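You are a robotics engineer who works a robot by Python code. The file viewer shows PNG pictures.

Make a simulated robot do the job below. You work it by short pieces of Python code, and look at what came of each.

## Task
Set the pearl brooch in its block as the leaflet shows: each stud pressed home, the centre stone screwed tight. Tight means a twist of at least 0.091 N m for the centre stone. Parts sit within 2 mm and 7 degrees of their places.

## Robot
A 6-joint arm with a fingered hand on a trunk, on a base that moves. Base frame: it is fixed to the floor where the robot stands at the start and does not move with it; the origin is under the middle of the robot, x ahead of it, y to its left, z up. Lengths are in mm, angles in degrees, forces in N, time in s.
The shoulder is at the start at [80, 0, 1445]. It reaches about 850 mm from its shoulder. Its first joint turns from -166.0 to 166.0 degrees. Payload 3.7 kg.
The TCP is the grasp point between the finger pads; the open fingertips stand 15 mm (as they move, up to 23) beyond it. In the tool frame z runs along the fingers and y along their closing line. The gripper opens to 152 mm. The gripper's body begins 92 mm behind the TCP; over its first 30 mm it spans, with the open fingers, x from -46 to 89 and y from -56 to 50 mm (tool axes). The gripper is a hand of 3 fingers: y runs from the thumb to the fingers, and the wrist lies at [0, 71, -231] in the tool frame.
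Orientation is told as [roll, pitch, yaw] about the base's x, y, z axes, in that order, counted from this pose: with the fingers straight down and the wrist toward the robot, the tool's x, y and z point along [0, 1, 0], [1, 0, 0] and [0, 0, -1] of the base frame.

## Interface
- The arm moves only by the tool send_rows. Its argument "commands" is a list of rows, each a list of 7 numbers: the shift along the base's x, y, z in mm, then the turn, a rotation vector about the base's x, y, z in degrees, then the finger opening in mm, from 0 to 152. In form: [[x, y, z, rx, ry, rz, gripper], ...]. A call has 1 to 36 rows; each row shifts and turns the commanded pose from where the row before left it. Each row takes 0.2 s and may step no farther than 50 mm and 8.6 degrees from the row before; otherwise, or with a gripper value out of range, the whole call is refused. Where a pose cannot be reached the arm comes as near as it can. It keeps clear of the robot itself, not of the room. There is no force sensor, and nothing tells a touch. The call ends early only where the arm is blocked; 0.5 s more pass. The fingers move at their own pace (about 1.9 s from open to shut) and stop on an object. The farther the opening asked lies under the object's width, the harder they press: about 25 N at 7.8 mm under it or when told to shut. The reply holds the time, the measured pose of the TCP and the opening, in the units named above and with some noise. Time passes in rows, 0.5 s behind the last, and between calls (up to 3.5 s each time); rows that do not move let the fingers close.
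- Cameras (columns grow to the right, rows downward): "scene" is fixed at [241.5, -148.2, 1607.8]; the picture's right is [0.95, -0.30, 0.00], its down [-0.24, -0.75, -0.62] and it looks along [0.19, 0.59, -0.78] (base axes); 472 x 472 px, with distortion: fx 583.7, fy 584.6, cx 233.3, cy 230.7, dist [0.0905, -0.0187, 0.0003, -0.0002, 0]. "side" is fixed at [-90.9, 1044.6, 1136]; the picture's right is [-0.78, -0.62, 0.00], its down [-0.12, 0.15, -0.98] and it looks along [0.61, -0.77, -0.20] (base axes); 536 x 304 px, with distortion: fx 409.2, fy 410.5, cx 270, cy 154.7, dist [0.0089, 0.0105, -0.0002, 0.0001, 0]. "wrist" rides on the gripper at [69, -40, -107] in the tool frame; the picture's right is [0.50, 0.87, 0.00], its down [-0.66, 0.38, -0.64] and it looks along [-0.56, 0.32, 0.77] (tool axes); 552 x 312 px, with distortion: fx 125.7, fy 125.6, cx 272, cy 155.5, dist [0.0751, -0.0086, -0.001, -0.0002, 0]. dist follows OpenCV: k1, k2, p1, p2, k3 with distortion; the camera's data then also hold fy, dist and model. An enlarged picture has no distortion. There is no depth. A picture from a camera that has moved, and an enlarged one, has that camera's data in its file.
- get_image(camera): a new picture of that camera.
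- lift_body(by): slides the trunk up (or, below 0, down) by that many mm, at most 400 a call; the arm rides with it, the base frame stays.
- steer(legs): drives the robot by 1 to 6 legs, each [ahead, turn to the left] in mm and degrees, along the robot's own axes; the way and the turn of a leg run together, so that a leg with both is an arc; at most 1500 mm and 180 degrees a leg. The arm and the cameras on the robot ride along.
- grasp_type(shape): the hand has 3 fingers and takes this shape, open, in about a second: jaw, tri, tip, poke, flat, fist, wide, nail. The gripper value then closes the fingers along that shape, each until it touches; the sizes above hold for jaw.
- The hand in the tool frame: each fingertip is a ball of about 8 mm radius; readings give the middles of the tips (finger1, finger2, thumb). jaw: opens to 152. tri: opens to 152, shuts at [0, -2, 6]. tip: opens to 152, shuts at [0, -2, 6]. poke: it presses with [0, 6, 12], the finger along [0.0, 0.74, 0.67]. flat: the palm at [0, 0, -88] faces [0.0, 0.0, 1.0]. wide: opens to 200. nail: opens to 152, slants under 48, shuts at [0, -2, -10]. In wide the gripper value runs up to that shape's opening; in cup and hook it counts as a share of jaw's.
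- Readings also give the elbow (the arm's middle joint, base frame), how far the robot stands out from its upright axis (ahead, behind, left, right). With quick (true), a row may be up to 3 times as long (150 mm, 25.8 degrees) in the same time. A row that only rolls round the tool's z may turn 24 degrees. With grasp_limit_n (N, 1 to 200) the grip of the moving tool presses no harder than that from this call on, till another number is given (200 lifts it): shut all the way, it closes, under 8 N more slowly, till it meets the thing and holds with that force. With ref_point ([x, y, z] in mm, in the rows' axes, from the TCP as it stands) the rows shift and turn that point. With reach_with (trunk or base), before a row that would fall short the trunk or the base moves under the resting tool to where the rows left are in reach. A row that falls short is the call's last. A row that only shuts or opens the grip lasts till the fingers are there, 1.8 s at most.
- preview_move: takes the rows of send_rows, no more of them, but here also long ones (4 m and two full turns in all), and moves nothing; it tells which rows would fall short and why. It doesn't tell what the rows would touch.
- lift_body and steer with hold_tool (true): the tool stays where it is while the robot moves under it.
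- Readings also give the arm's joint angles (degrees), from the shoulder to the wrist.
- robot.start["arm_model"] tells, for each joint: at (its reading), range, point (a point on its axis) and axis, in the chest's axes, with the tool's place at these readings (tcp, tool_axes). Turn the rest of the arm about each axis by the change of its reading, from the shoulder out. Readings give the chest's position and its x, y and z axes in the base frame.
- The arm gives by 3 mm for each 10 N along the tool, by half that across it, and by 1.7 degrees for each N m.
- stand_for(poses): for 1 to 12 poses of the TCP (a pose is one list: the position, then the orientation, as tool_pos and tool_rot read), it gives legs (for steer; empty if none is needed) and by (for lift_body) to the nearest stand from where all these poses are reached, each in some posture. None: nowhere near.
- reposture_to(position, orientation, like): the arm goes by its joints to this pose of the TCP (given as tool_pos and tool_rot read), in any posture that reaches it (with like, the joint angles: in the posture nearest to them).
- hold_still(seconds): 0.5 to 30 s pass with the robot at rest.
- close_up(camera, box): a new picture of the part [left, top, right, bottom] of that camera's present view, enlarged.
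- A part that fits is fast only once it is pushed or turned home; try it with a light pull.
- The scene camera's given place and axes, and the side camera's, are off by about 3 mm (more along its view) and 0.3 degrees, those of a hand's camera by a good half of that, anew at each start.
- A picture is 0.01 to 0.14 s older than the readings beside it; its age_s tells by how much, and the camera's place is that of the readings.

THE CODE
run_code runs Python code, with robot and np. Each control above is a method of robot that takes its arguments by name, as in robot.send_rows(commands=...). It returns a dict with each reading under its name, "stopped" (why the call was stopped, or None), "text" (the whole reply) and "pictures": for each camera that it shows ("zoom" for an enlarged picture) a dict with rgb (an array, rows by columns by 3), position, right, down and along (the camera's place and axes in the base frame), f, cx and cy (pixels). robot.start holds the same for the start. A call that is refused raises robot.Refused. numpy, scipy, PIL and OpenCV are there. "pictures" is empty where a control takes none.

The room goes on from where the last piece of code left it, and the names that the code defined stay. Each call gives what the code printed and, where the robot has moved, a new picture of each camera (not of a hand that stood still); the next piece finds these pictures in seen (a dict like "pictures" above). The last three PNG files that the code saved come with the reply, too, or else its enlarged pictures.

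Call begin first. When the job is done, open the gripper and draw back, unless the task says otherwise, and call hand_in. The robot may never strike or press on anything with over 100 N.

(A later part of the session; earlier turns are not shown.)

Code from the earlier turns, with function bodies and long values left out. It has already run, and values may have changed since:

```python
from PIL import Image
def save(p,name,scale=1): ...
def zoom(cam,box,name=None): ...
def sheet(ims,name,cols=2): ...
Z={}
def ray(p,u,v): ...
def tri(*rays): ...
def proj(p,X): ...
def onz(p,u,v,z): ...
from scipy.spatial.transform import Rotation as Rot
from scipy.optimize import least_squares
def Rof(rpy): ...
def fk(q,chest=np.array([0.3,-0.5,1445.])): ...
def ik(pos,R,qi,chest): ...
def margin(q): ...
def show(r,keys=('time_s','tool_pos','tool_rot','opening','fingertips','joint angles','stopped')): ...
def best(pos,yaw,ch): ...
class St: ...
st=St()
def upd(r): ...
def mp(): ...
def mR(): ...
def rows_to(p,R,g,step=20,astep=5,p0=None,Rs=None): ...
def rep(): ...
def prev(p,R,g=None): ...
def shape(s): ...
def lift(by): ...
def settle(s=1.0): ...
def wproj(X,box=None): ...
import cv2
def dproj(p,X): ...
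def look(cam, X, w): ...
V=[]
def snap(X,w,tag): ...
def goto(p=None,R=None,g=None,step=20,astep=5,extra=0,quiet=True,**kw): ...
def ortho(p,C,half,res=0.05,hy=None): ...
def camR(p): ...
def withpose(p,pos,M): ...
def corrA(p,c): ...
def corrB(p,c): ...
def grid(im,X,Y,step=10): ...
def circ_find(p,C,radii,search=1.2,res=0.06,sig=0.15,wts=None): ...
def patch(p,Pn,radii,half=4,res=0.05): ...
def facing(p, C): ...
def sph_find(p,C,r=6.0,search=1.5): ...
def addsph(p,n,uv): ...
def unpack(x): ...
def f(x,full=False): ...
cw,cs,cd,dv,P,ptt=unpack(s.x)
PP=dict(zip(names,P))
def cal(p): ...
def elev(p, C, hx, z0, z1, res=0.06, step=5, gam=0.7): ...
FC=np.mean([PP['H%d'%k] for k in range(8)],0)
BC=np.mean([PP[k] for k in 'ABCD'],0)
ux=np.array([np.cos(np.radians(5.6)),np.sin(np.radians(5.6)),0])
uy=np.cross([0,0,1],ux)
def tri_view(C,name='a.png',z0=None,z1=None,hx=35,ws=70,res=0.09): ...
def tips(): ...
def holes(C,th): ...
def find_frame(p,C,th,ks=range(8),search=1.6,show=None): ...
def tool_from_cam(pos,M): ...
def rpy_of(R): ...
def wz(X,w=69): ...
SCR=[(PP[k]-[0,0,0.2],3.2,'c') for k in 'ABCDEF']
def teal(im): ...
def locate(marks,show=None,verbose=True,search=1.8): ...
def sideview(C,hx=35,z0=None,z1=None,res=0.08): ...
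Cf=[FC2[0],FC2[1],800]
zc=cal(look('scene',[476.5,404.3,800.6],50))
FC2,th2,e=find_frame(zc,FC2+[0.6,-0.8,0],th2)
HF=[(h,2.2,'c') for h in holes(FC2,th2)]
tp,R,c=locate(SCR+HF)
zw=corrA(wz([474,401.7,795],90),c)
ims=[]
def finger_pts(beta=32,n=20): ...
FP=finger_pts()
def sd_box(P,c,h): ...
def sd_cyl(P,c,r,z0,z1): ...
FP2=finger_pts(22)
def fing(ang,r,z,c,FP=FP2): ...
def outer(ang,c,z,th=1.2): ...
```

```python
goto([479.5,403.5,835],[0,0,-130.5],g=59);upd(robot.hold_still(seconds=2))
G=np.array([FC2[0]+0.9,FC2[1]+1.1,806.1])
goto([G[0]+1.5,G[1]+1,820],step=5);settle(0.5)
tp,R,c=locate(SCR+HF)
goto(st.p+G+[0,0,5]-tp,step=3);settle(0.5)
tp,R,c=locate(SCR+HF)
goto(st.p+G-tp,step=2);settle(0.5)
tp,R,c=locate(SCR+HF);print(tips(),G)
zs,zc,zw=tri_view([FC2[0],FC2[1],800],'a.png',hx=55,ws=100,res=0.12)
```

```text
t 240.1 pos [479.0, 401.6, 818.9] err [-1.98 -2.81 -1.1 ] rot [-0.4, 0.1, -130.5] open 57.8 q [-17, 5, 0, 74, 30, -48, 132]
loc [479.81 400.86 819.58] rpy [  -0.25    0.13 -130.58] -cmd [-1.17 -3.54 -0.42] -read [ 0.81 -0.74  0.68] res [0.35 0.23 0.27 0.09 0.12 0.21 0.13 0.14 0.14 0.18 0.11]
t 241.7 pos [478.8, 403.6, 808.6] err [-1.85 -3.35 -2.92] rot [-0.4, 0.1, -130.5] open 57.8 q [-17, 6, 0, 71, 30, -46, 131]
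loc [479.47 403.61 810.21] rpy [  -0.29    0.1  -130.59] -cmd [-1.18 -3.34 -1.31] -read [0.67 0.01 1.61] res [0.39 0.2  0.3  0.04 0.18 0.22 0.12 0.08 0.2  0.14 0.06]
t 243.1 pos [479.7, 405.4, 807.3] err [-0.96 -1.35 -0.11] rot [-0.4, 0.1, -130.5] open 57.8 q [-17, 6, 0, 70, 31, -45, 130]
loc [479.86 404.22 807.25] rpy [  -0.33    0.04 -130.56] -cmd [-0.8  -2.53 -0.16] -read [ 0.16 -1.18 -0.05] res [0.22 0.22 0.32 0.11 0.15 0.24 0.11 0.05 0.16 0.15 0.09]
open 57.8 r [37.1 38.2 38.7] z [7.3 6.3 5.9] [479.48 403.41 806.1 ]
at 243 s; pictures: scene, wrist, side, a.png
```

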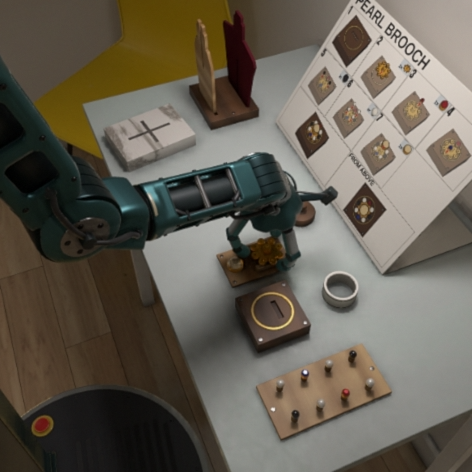

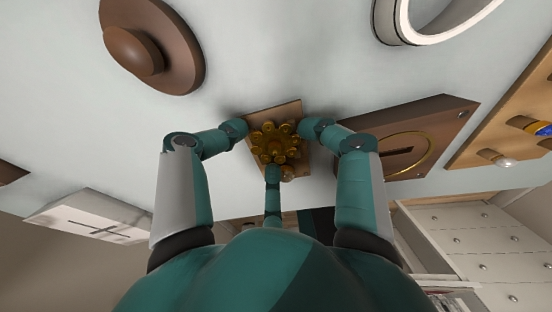

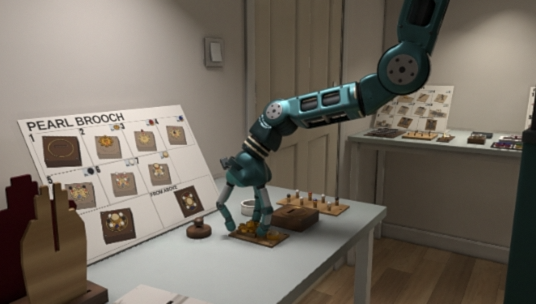

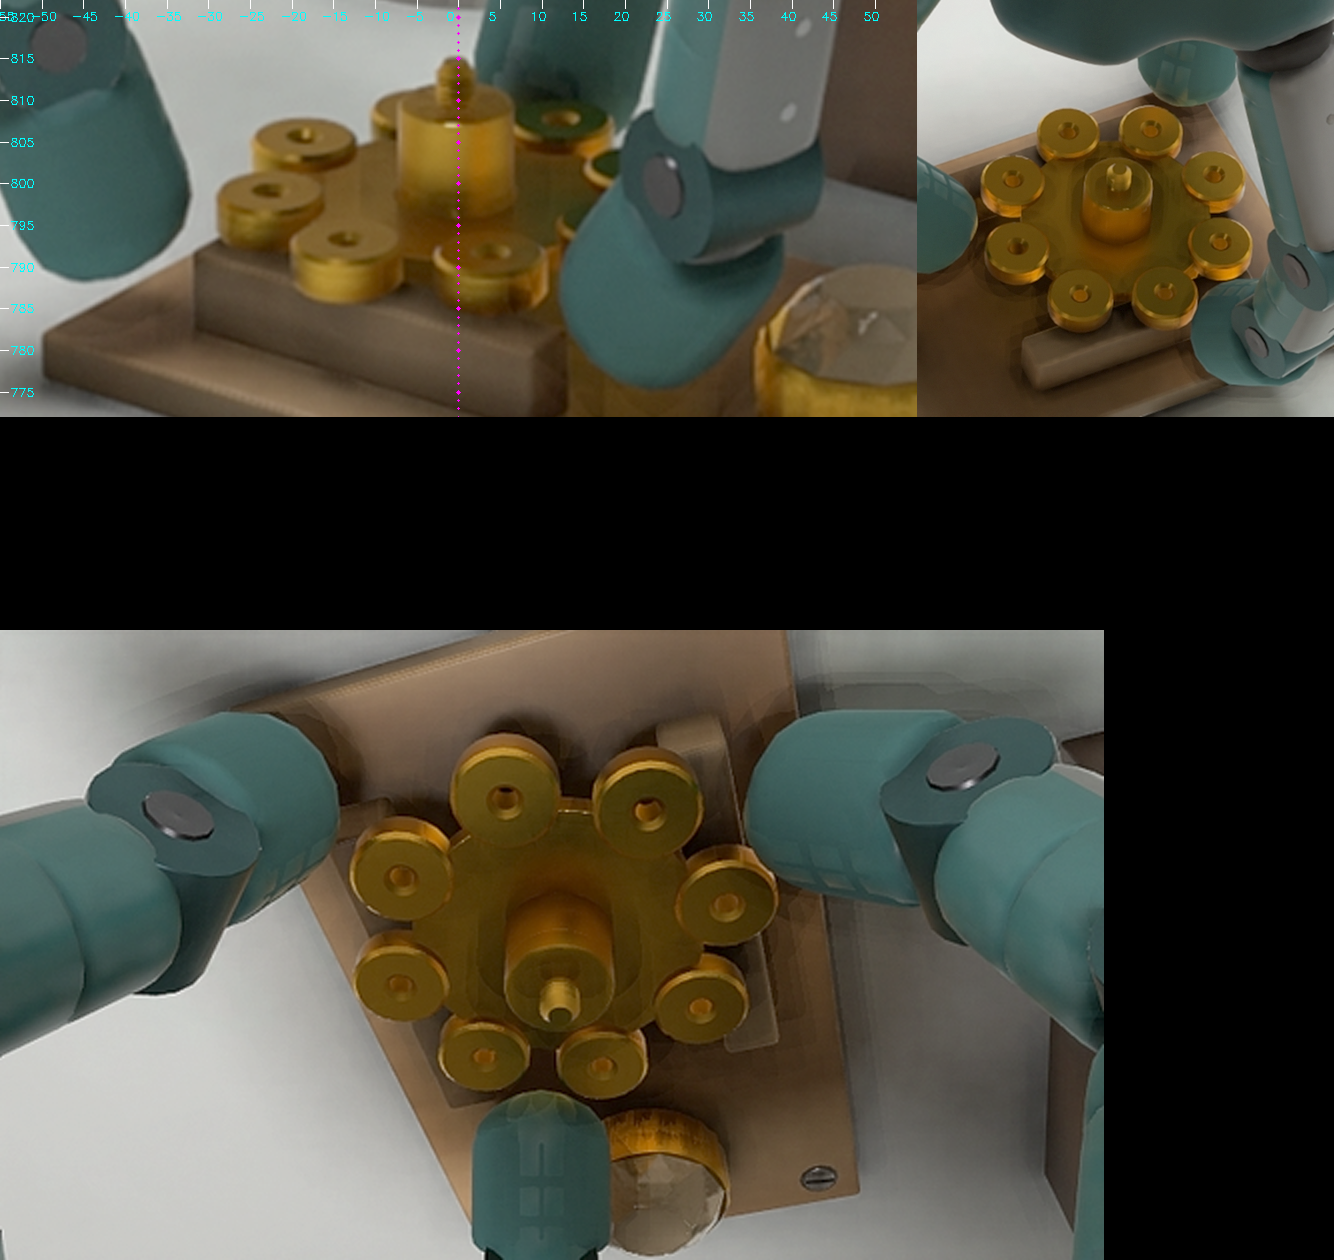

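```python
goto(st.p+G-tp);settle(0.5)
tp,R,c=locate(SCR+HF)
Cf=[FC2[0],FC2[1],800]
ims=[sideview(Cf,50,778,818,0.1)]
goto(g=0,grasp_limit_n=7);print(tips());upd(robot.hold_still(seconds=1));print(tips())
ims.append(sideview(Cf,50,778,818,0.1))
goto(st.p+[0,0,3],step=1);upd(robot.hold_still(seconds=2));print(tips())
ims.append(sideview(Cf,50,778,818,0.1))
sheet(ims,'a.png',1)
save(wz(Cf,100),'b.png',2)
```

```text
t 244.2 pos [478.9, 404.5, 805.9] err [-1.38 -1.44 -0.36] rot [-0.4, 0.1, -130.5] open 57.8 q [-17, 6, 0, 69, 31, -45, 130]
loc [479.48 402.75 805.78] rpy [  -0.41    0.07 -130.63] -cmd [-0.8  -3.19 -0.49] -read [ 0.58 -1.75 -0.12] res [0.28 0.15 0.31 0.08 0.14 0.21 0.04 0.09 0.18 0.15 0.06]
open 50.7 r [33.1 32.5 31.8] z [6.3 6.6 5. ]
open 50.7 r [33.1 32.5 31.8] z [6.3 6.6 5. ]
open 49.1 r [33.1 32.5 31.8] z [6.3 6.6 6.1]
at 250 s; pictures: scene, wrist, side, a.png, b.png
```

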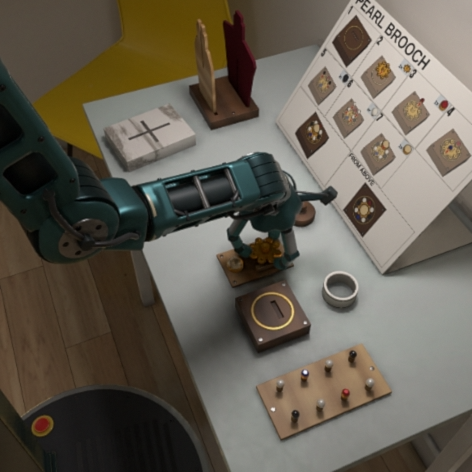

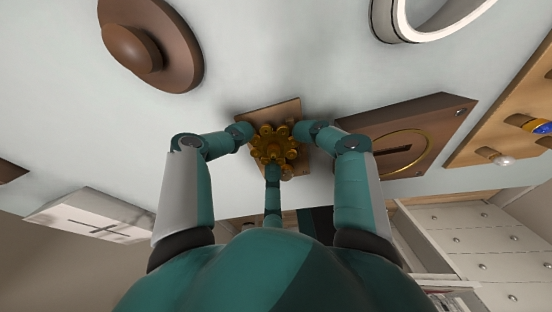

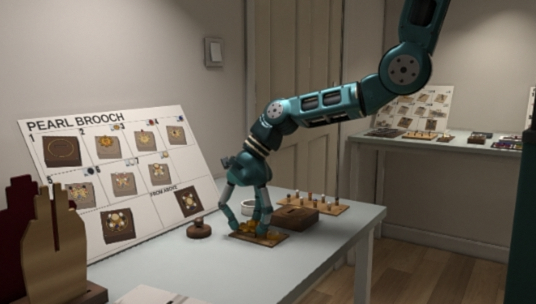

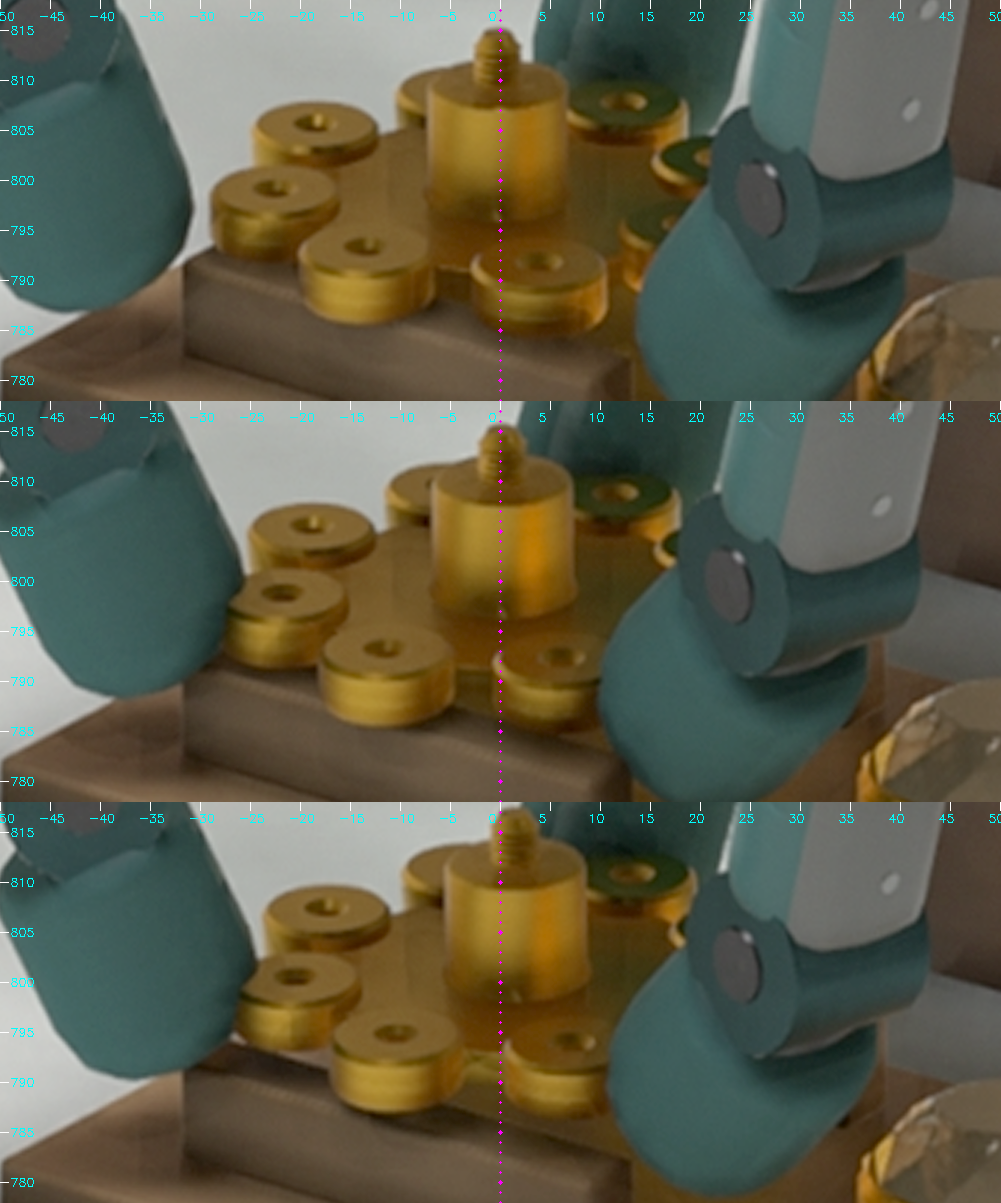

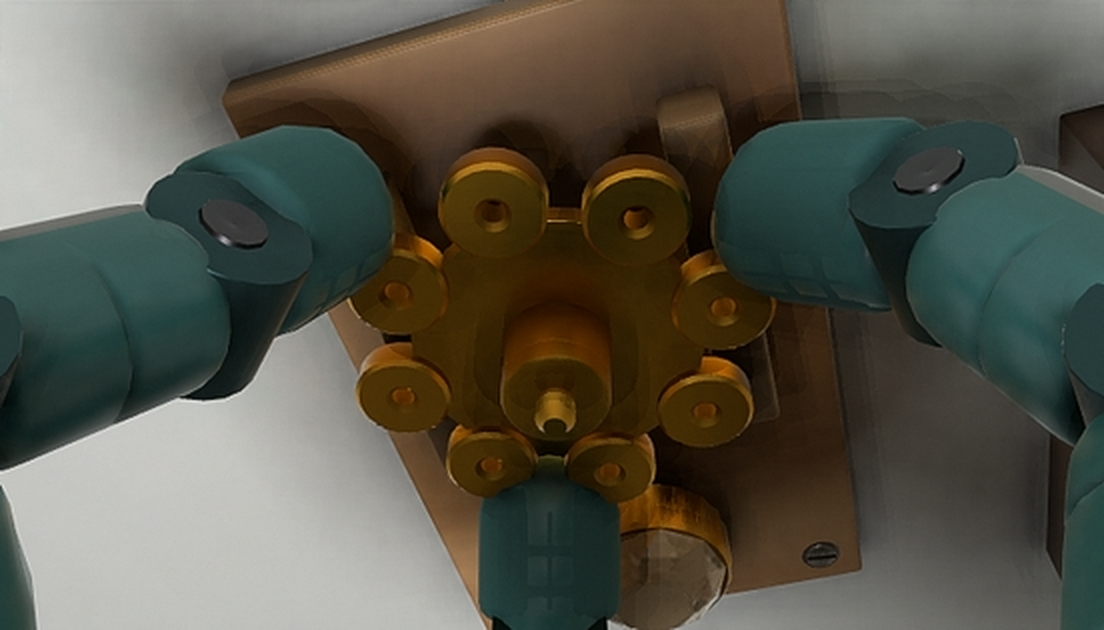

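```python
ims=[]
goto(st.p+[0,0,3],step=1);print(tips());ims.append(sideview(Cf,50,778,818,0.1))
upd(robot.hold_still(seconds=10));print(tips());ims.append(sideview(Cf,50,778,818,0.1))
sheet(ims,'a.png',1)
```

```text
open 49.3 r [33.1 32.5 31.8] z [6.3 6.6 6.1]
open 49.5 r [33.1 31.8 31.8] z [6.3 4.8 6.1]
at 261 s; pictures: scene, wrist, side, a.png
```

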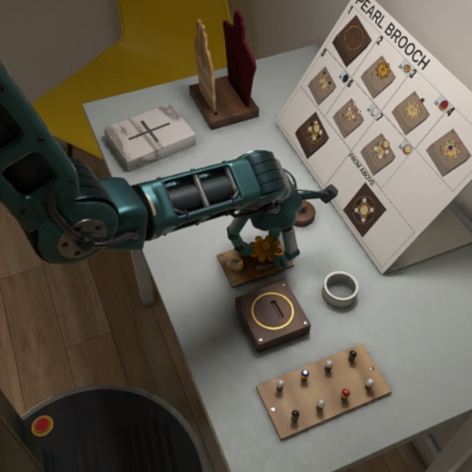

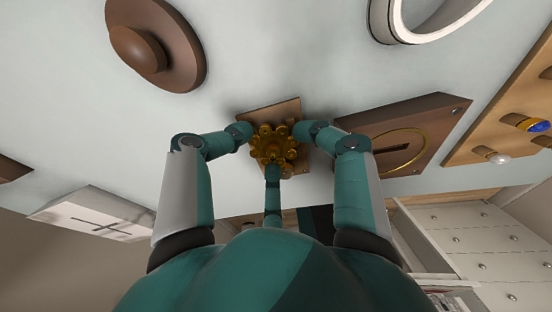

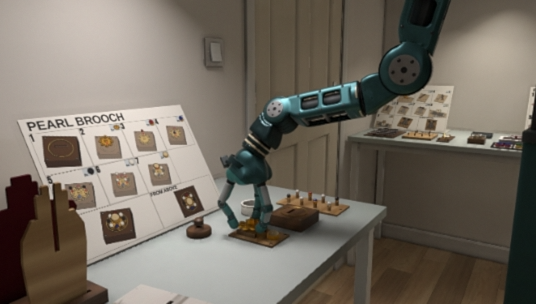

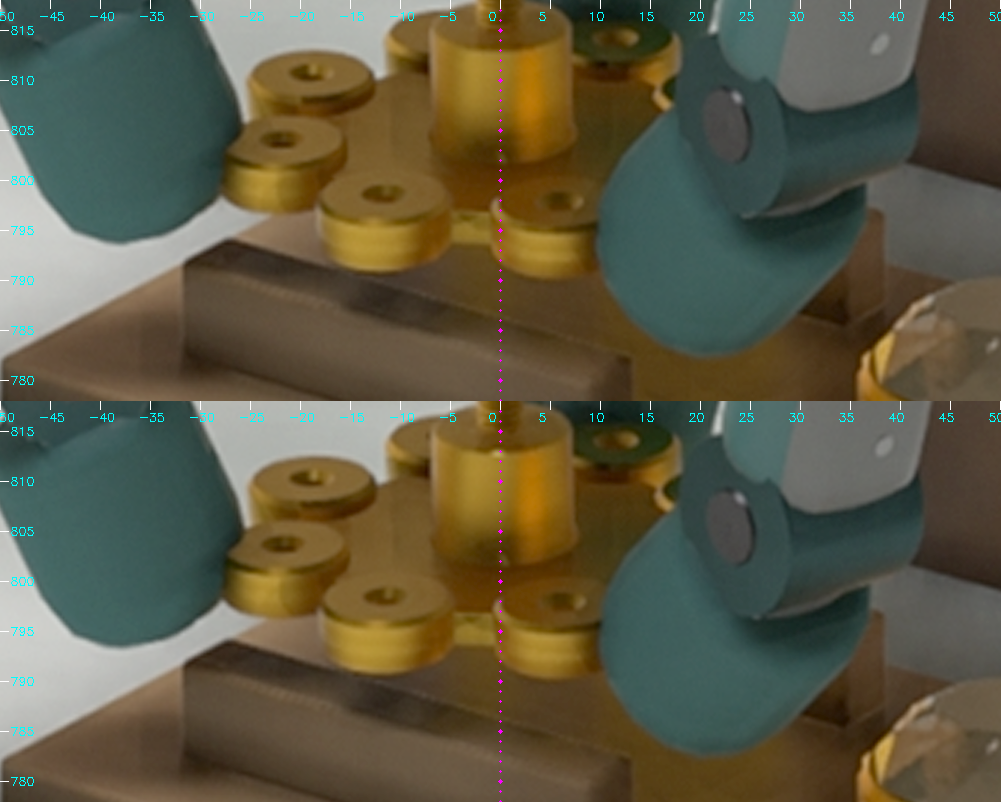

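```python
goto(st.p+[0,0,25],step=3);print(tips())
C2=[FC2[0],FC2[1],828]
a=sideview(C2,45,800,850,0.08)
Image.fromarray(a).save('a.png')
save(wz(C2,90),'b.png',2)
```

```text
open 49.5 r [33.1 31.8 31.8] z [6.3 4.8 6.1]
at 263 s; pictures: scene, wrist, side, a.png, b.png
```

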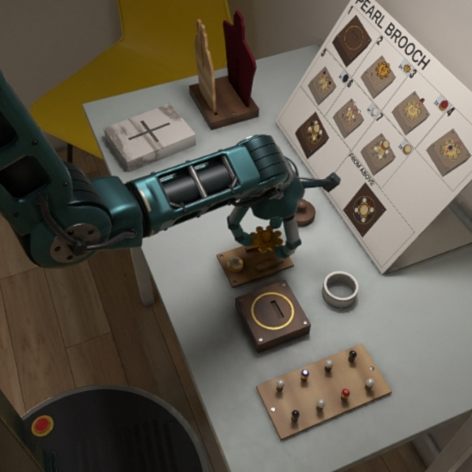

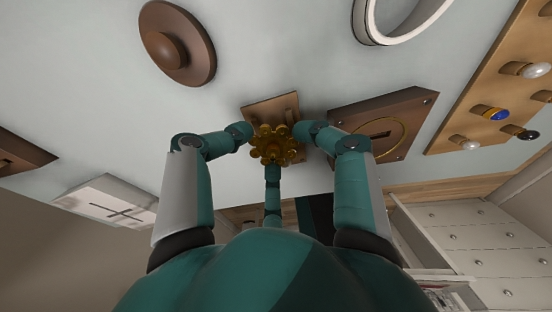

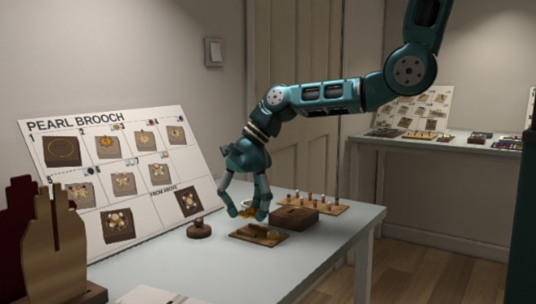

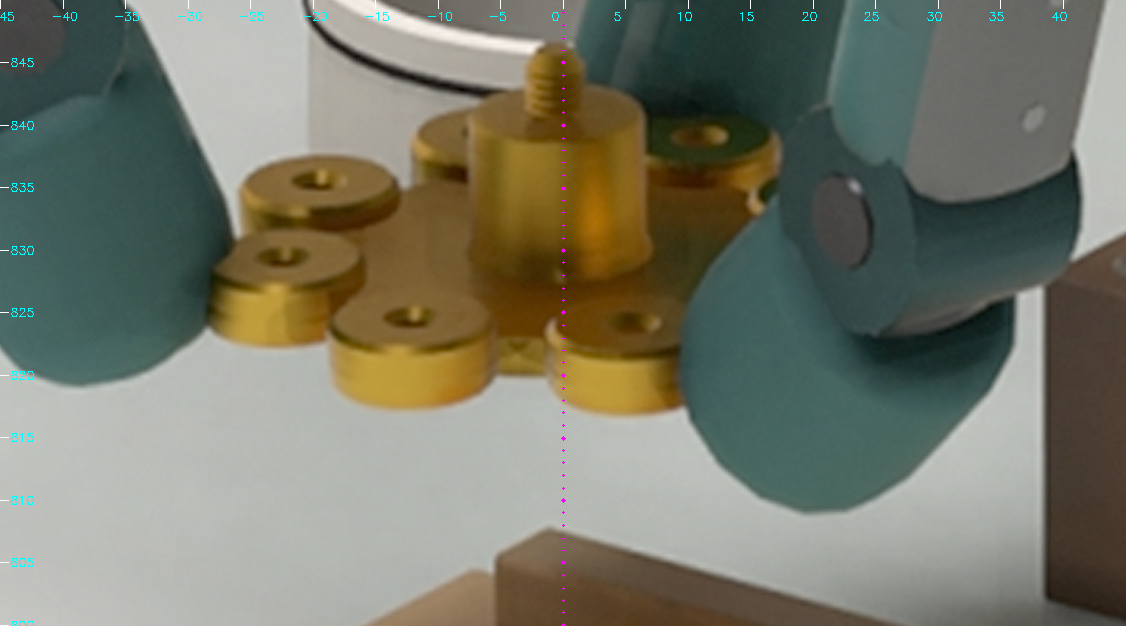

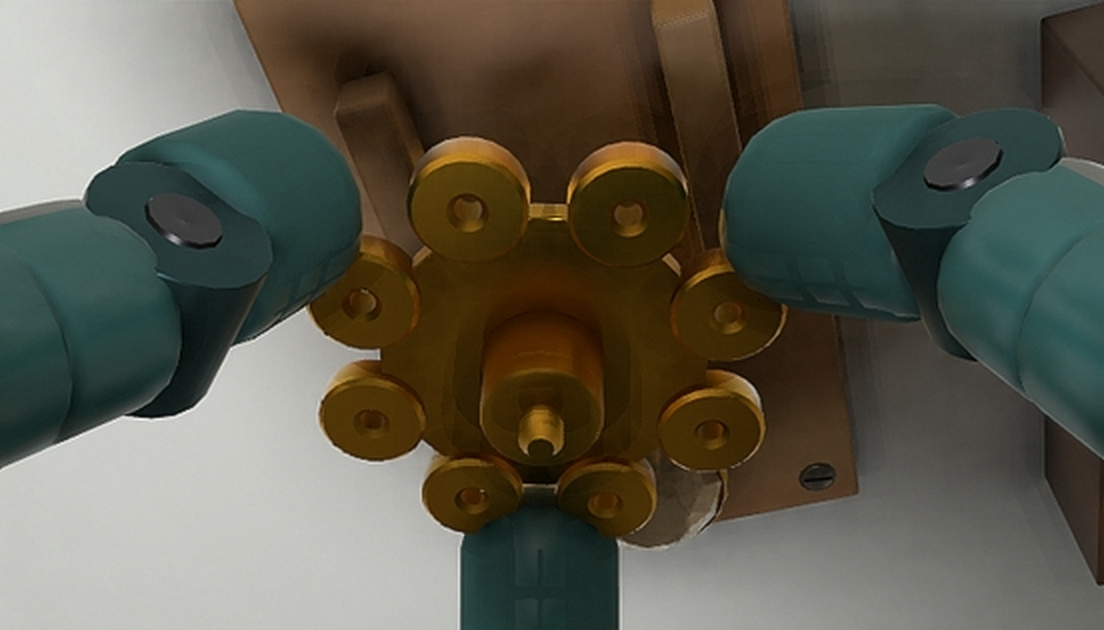

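```python
Rv=st.R.copy();pv=st.p.copy()
def tiltR(R,azim,ang):
    # the fingers lean toward the azimuth
    a=np.radians(azim);return Rot.from_rotvec(np.radians(ang)*np.array([np.sin(a),-np.cos(a),0])).as_matrix()@R
Rt=tiltR(Rv,131,23)
prev(pv+[0,0,5],Rt)
goto(pv+[0,0,5],Rt,astep=2);upd(robot.hold_still(seconds=0.5));print(tips())
a=sideview([FC2[0]-2,FC2[1]+3,835],45,810,860,0.08)
Image.fromarray(a).save('a.png')
```

```text
every row is in reach
open 50.7 r [33.1 31.9 32.2] z [6.3 5.6 5. ]
at 267 s; pictures: scene, wrist, side, a.png
```

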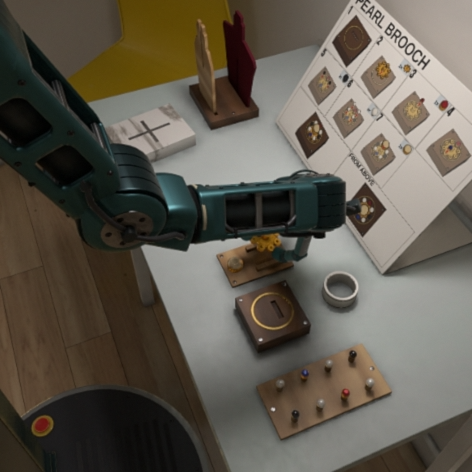

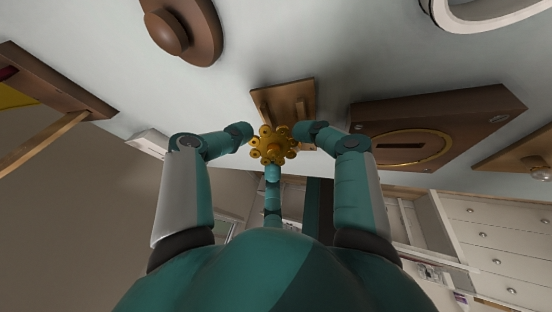

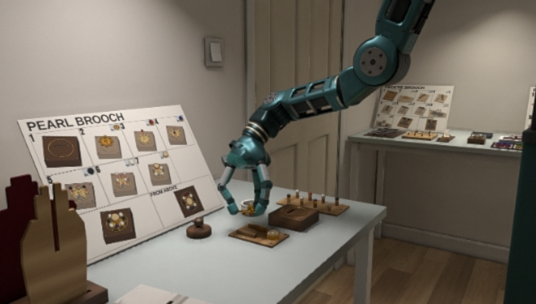

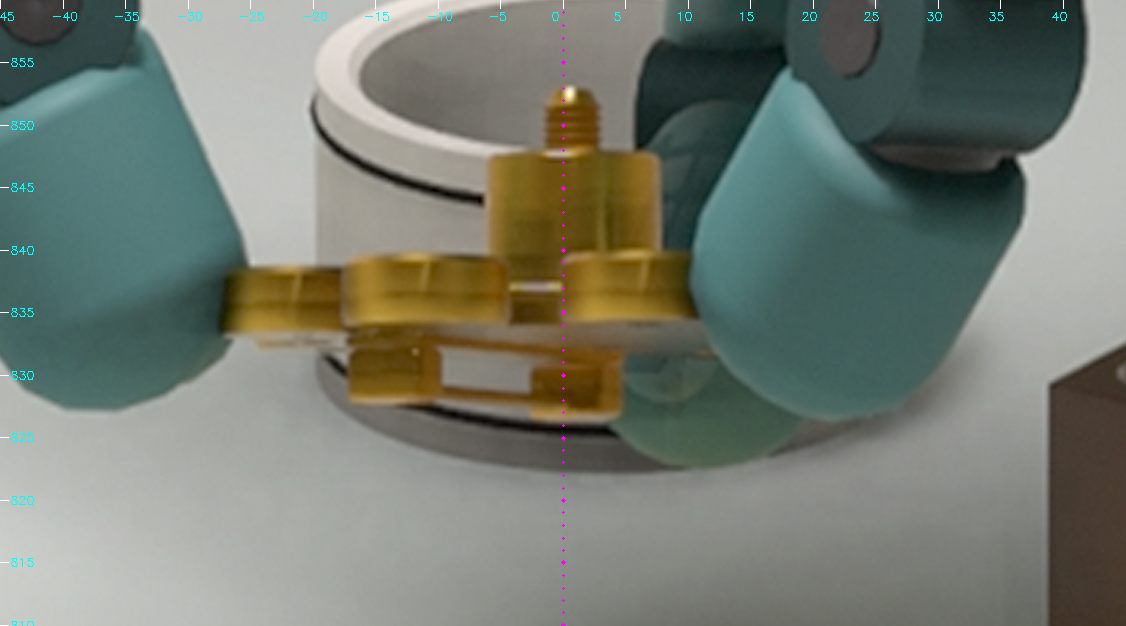

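```python
goto(pv+[0,0,5],Rv,astep=2);upd(robot.hold_still(seconds=0.5));print(tips())
zb=cal(Z['block'])
for zr in (808.0,808.5):
    print(circ_find(zb,np.array([BC[0],BC[1],zr]),[30,33],1.0,res=0.1)[:2])
def ortho_loc(p,C,th,half,res):
    # rectified picture in axes turned by th about C
    a=np.radians(th);Bm=np.array([[np.cos(a),np.sin(a),0],[-np.sin(a),np.cos(a),0],[0,0,1]])
    q=dict(p);q['position']=Bm@(p['position']-np.array(C,float))
    for k in('right','down','along'):q[k]=Bm@np.array(p[k])
    im,X,Y=ortho(q,[0,0,0],half,res);return (255*(im/255.)**0.7).astype(np.uint8),X,Y
ims=[]
for p in (zb,corrA(corrA(V[6],dv[6]),cw)):
    im,X,Y=ortho_loc(p,[BC[0],BC[1],807.3],5.5,21,0.06);im=grid(im,X,Y,5)
    for lx in (4.3,12.7):
        for ly in np.linspace(-16.6,16.6,9): cv2.circle(im,(int((lx-X[0,0])/0.06),int((Y[0,0]-ly)/0.06)),2,(0,255,0),-1)
    ims.append(im)
sheet(ims,'a.png',2)
```

```text
open 51.2 r [33.1 32.4 32.2] z [6.3 4.6 5. ]
(array([445.48, 284.27, 808.  ]), np.float64(2.4853954058024827))
(array([445.35, 284.02, 808.5 ]), np.float64(2.5565599556491696))
at 271 s; pictures: scene, wrist, side, a.png
```

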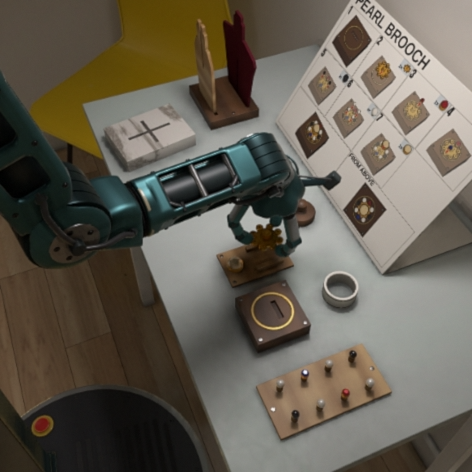

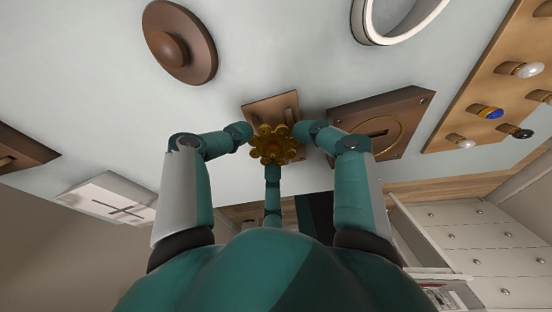

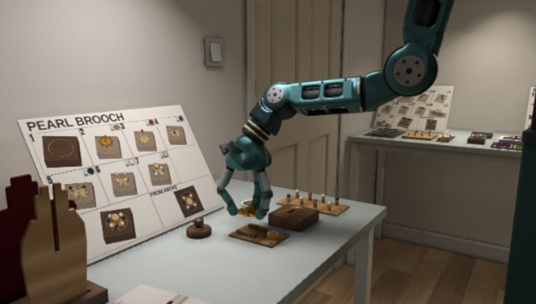

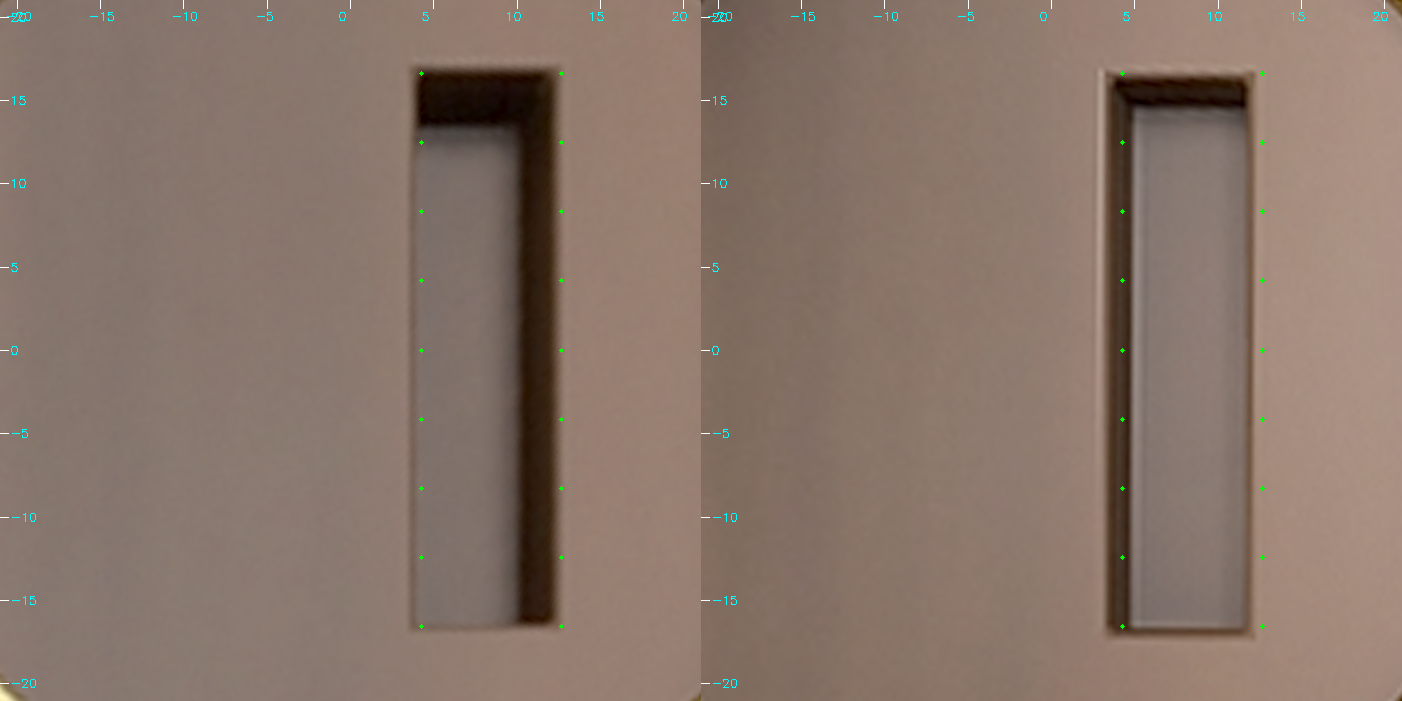

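```python
goto([BC[0]+1.5,BC[1]+2,841],[0,0,-135.5],step=10,astep=2);goto(st.p+[0,0,-11],step=3);settle(0.5)
tp,R,c=locate(SCR+[(PP[k],5.85,'s') for k in('p1','p2','p3','p4','k1','k2')],show='b.png')
def frame_pts(x):
    Rf=Rot.from_rotvec(np.radians([x[3],x[4],0])).as_matrix()
    return (holes([0,0,0],x[5]))@Rf.T+x[:3]
def fit_frame(x0,pics,search=1.6,show=None,fixtilt=False):
    x=np.array(x0,float)
    for it in range(2):
        O=[];ims=[]
        for p in pics:
            for k,h in enumerate(frame_pts(x)):
                u,v=proj(p,h)
                if not(10<u<p['rgb'].shape[1]-10 and 10<v<p['rgb'].shape[0]-10) or teal(patch(p,h,[],3,0.2))>0.2: continue
                Pn,s_,_=circ_find(p,h,[2.2],search if it==0 else 0.6,res=0.08);O.append((p,k,proj(p,Pn)));ims.append(patch(p,Pn,[2.2],3.4,0.06))
        def f(y):
            H=frame_pts(y);return np.r_[np.concatenate([np.cross(H[k]-ray(p,*uv)[0],ray(p,*uv)[1]) for p,k,uv in O]),y[3:5]*(10 if fixtilt else 0.01)]
        s=least_squares(f,x,loss='soft_l1',f_scale=0.12);x=s.x
    if show: sheet(ims,show,8)
    return x,np.linalg.norm(s.fun[:-2].reshape(-1,3),axis=1).round(2)
Cg=tp+[0,0,-6.3]
pics=[corrA(wz(Cg,90),c),cal(look('scene',Cg,50))]
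sheet([grid(*ortho(p,Cg,32,0.1),5) for p in pics],'a.png',2);print(Cg)
```

```text
t 275.7 pos [444.4, 282.4, 830.3] err [-2.3  -3.25  0.3 ] rot [-0.3, -0.2, -135.2] open 49.7 q [5, -4, 0, 86, 35, -61, 117]
loc [445.38 283.04 830.07] rpy [  -0.25   -0.4  -135.2 ] -cmd [-1.33 -2.61  0.07] -read [ 0.98  0.64 -0.23] res [0.46 0.33 0.33 0.29 0.06 0.17 0.06 0.13 0.17]
[445.38 283.04 823.77]
at 276 s; pictures: scene, wrist, side, b.png, a.png
```

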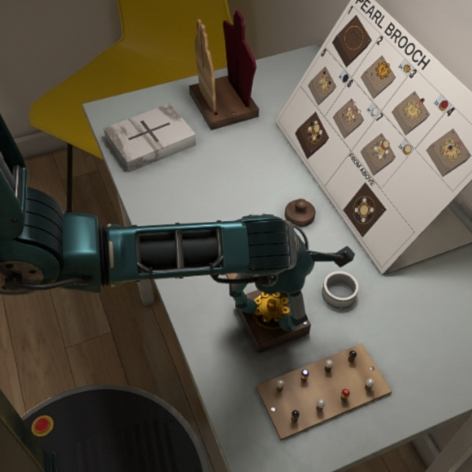

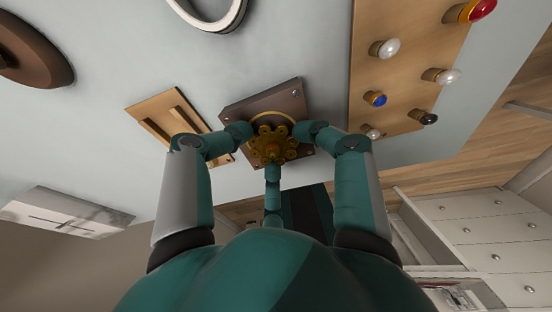

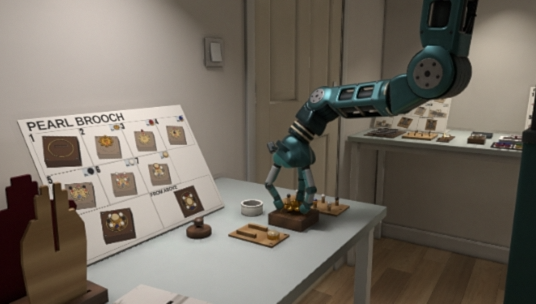

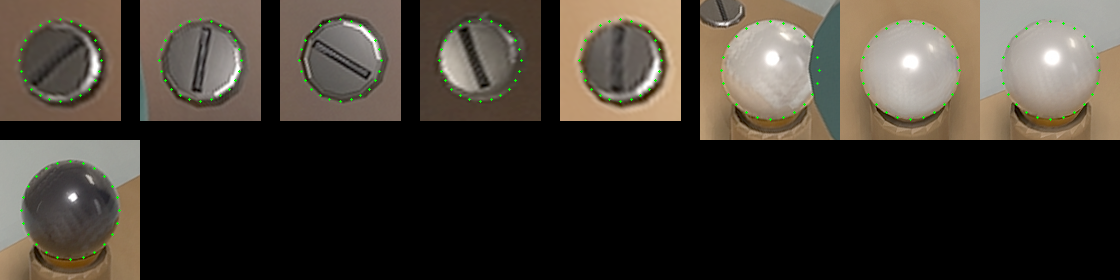

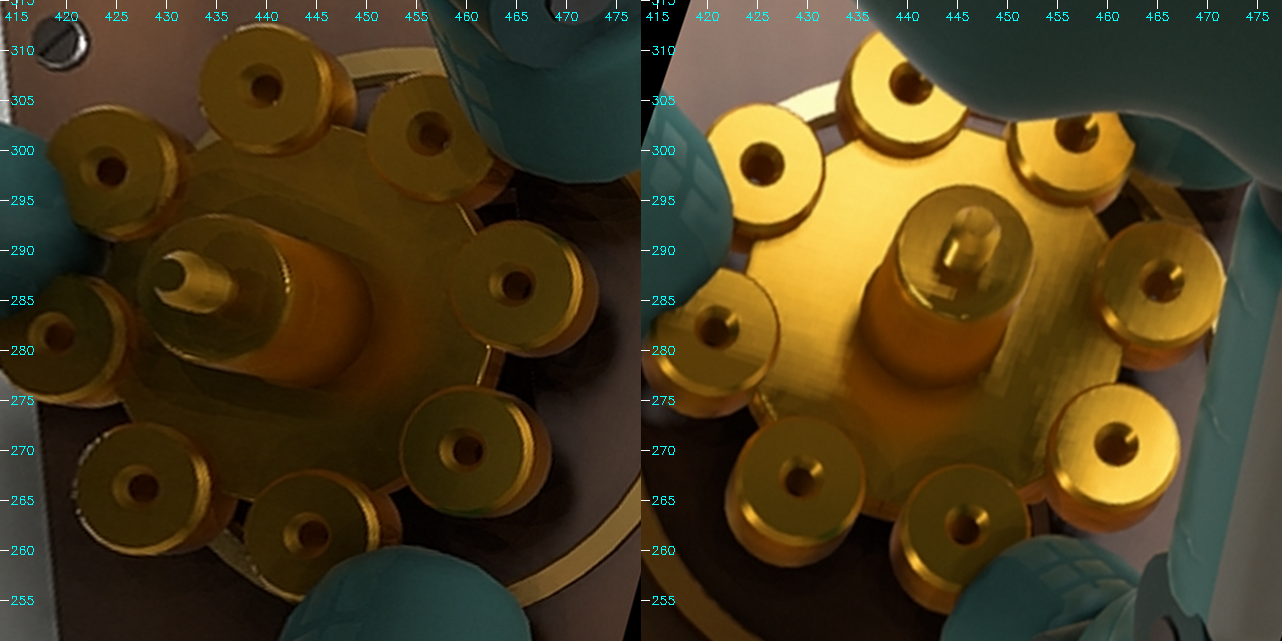

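```python
pics.append(cal(look('side',Cg,40)))
x,e=fit_frame([442.7,283.9,824.7,0,0,5.8],pics,search=0.7,show='a.png');print(x,e)
rel=st.tR.T@(x[:3]-st.tp);print(rel)
```

```text
[442.74 283.79 825.42  -1.37   1.19   6.62] [0.03 0.07 0.12 0.11 0.19 0.19 0.3  0.18 0.03 0.09 0.08 0.09 0.13 0.15 0.23 0.01 0.17 0.11 0.28 0.43 0.17 1.  ]
[-2.36  1.31  4.67]
at 276 s; pictures: a.png
```

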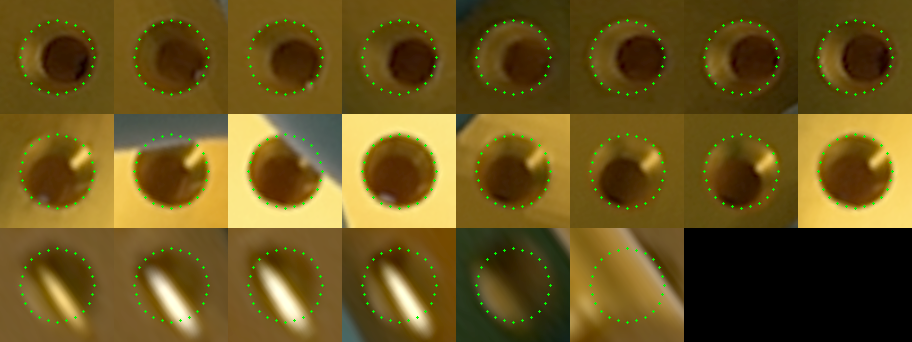

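```python
MARK=SCR+[(PP[k],5.85,'s') for k in('p1','p2','p3','p4','k1','k2')]
def Rz(a): return Rot.from_euler('z',a,degrees=True).as_matrix()
def meas_frame(xprev):
    tp,R,c=locate(MARK)
    Cg=tp+R@rel
    pics=[corrA(wz(Cg,90),c),cal(look('scene',Cg,50))]
    x,e=fit_frame([*Cg,*xprev[3:]],pics,search=0.7,show='b.png')
    bar=x[:3]+Rot.from_rotvec(np.radians([x[3],x[4],0])).as_matrix()@np.array([0,0,-10.8])
    print('frame',x,'bar-BC',bar-BC,e);return x,bar
goto(st.p+[2.7,0.2,-5.0],Rz(-1.1)@st.R,step=1.5);settle(0.5)
x,bar=meas_frame([*x[:5],5.5])
```

```text
t 277.5 pos [448.4, 283.3, 827.0] err [-1.   -2.55  2.  ] rot [-0.3, -0.4, -136.2] open 49.7 q [5, -3, 0, 84, 35, -59, 117]
loc [448.41 284.16 825.07] rpy [  -0.25   -0.39 -136.13] -cmd [-0.99 -1.69  0.07] -read [ 0.01  0.86 -1.93] res [0.39 0.39 0.29 0.02 0.06 0.07 0.14 0.14]
frame [445.89 284.97 820.38  -1.73   1.19   5.73] bar-BC [0.46 0.99 1.89] [0.14 0.12 0.13 0.09 0.08 0.16 0.31 0.17 0.1  0.08 0.07 0.11 0.16 0.07 0.15 0.15]
at 278 s; pictures: scene, wrist, side, b.png
```

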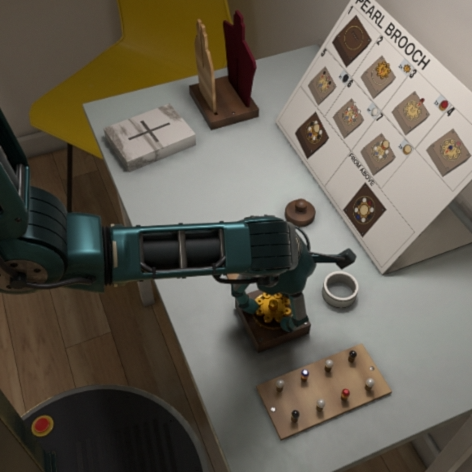

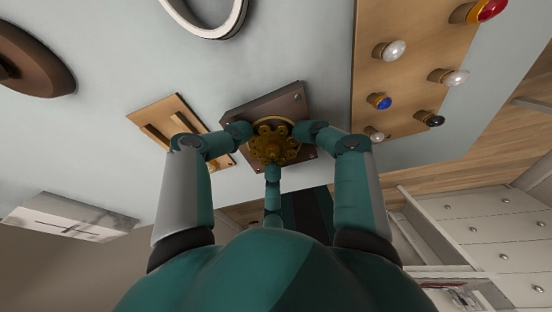

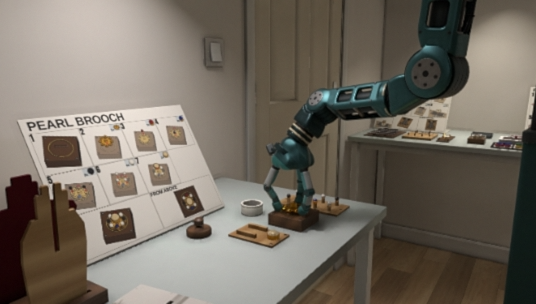

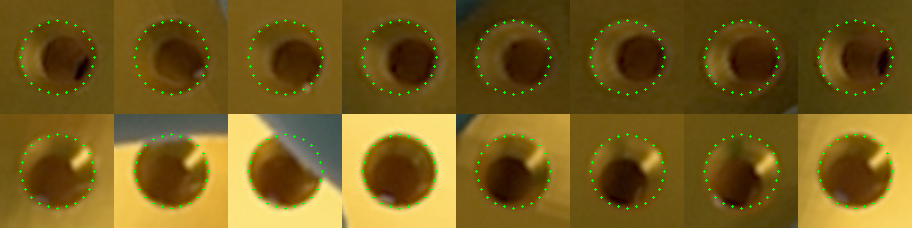

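```python
for it in range(3):
    d=-(bar-BC);d[2]=824.2-st.tp[2]
    if np.abs(d[:2]).max()<0.2 and abs(d[2])<0.4: break
    goto(st.p+d);upd(robot.hold_still(seconds=0.5));print('moved',d)
    x,bar=meas_frame(x)
```

```text
moved [-0.46 -0.99 -0.87]
loc [447.8  282.84 824.59] rpy [  -0.1    -0.4  -136.19] -cmd [-1.14 -2.02  0.46] -read [0.1  0.44 0.49] res [0.21 0.25 0.27 0.02 0.11 0.01 0.1  0.15]
frame [445.04 283.77 819.66  -2.01   0.98   5.75] bar-BC [-0.35 -0.26  1.17] [0.12 0.13 0.1  0.07 0.11 0.13 0.26 0.14 0.09 0.11 0.09 0.13 0.18 0.08 0.11 0.17]
moved [ 0.35  0.26 -0.39]
loc [447.73 282.75 824.32] rpy [  -0.05   -0.45 -136.16] -cmd [-1.56 -2.36  0.57] -read [0.03 0.45 0.42] res [0.1  0.29 0.32 0.05 0.09 0.06 0.11 0.16]
frame [445.02 283.69 819.53  -2.26   0.86   5.79] bar-BC [-0.34 -0.38  1.05] [0.1  0.12 0.11 0.07 0.12 0.17 0.27 0.15 0.09 0.09 0.08 0.11 0.16 0.05 0.05 0.15]
moved [ 0.34  0.38 -0.12]
loc [447.82 282.76 824.5 ] rpy [  -0.07   -0.42 -136.2 ] -cmd [-1.81 -2.74  0.88] -read [0.12 0.46 0.5 ] res [0.22 0.24 0.25 0.03 0.11 0.01 0.11 0.15]
frame [445.03 283.72 819.58  -2.11   0.9    5.78] bar-BC [-0.35 -0.33  1.09] [0.09 0.14 0.1  0.06 0.14 0.14 0.26 0.11 0.09 0.11 0.08 0.13 0.18 0.05 0.06 0.16]
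at 281 s; pictures: scene, wrist, side, b.png
```

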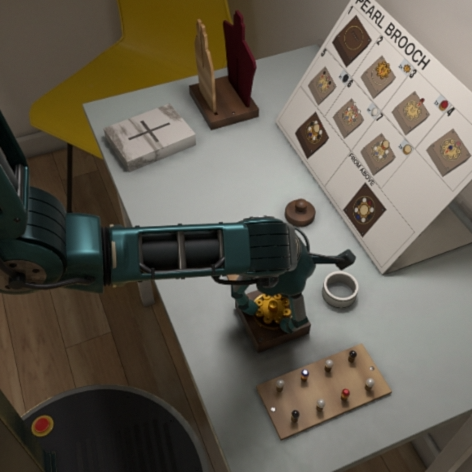

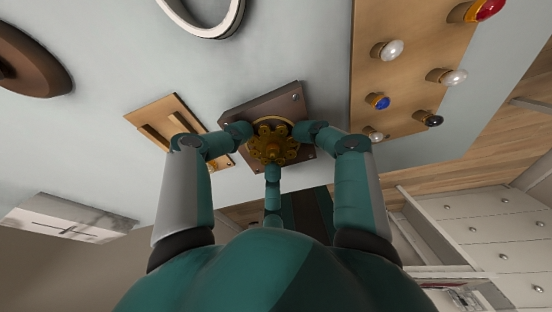

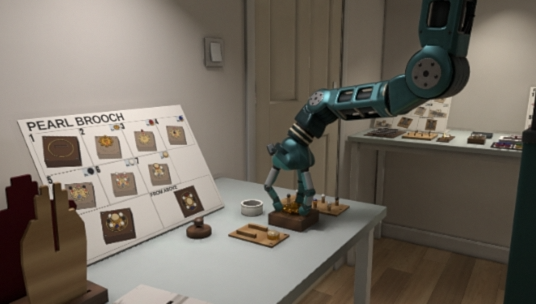

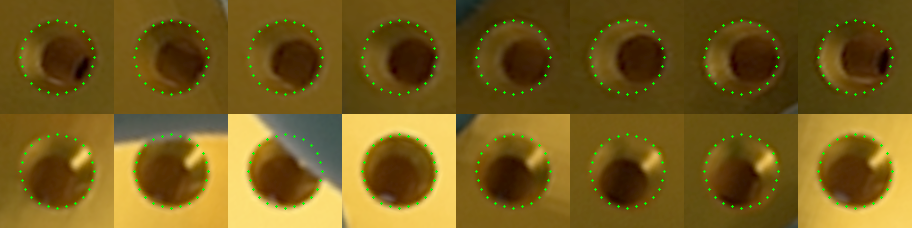

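```python
goto(g=60,extra=2);print(tips())
goto(st.p+[0,0,25],step=4);goto(g=80);settle(0.5)
tp,R,c=locate(MARK)
Cg=np.array([BC[0],BC[1],812.9])
pics=[corrA(wz(Cg,90),c),cal(look('scene',Cg,50))]
x,e=fit_frame([*Cg,0,0,5.5],pics,search=1.2,show='b.png');print(x,x[:3]-BC,e)
zs,zc,zw=tri_view(Cg,'a.png',hx=45,z0=790,z1=835,ws=90,res=0.1)
```

```text
open 58.8 r [37.  37.9 37.5] z [6.4 5.5 6.3]
t 285.8 pos [450.2, 282.9, 849.3] err [ 0.57 -2.6   0.67] rot [-0.3, -0.3, -136.2] open 79.4 q [5, -4, 0, 90, 34, -63, 120]
loc [449.07 283.16 847.48] rpy [  -0.29   -0.37 -136.19] -cmd [-0.56 -2.34 -1.15] -read [-1.13  0.26 -1.82] res [0.55 0.32 0.27 0.11 0.2  0.02 0.12 0.09]
[445.38 283.16 812.49  -0.53  -0.16   7.39] [ 0.18 -0.49  4.79] [0.04 0.07 0.06 0.04 0.16 0.18 0.23 0.12 0.01 0.07 0.07 0.09 0.1  0.11 0.2  0.13]
at 286 s; pictures: scene, wrist, side, b.png, a.png
```

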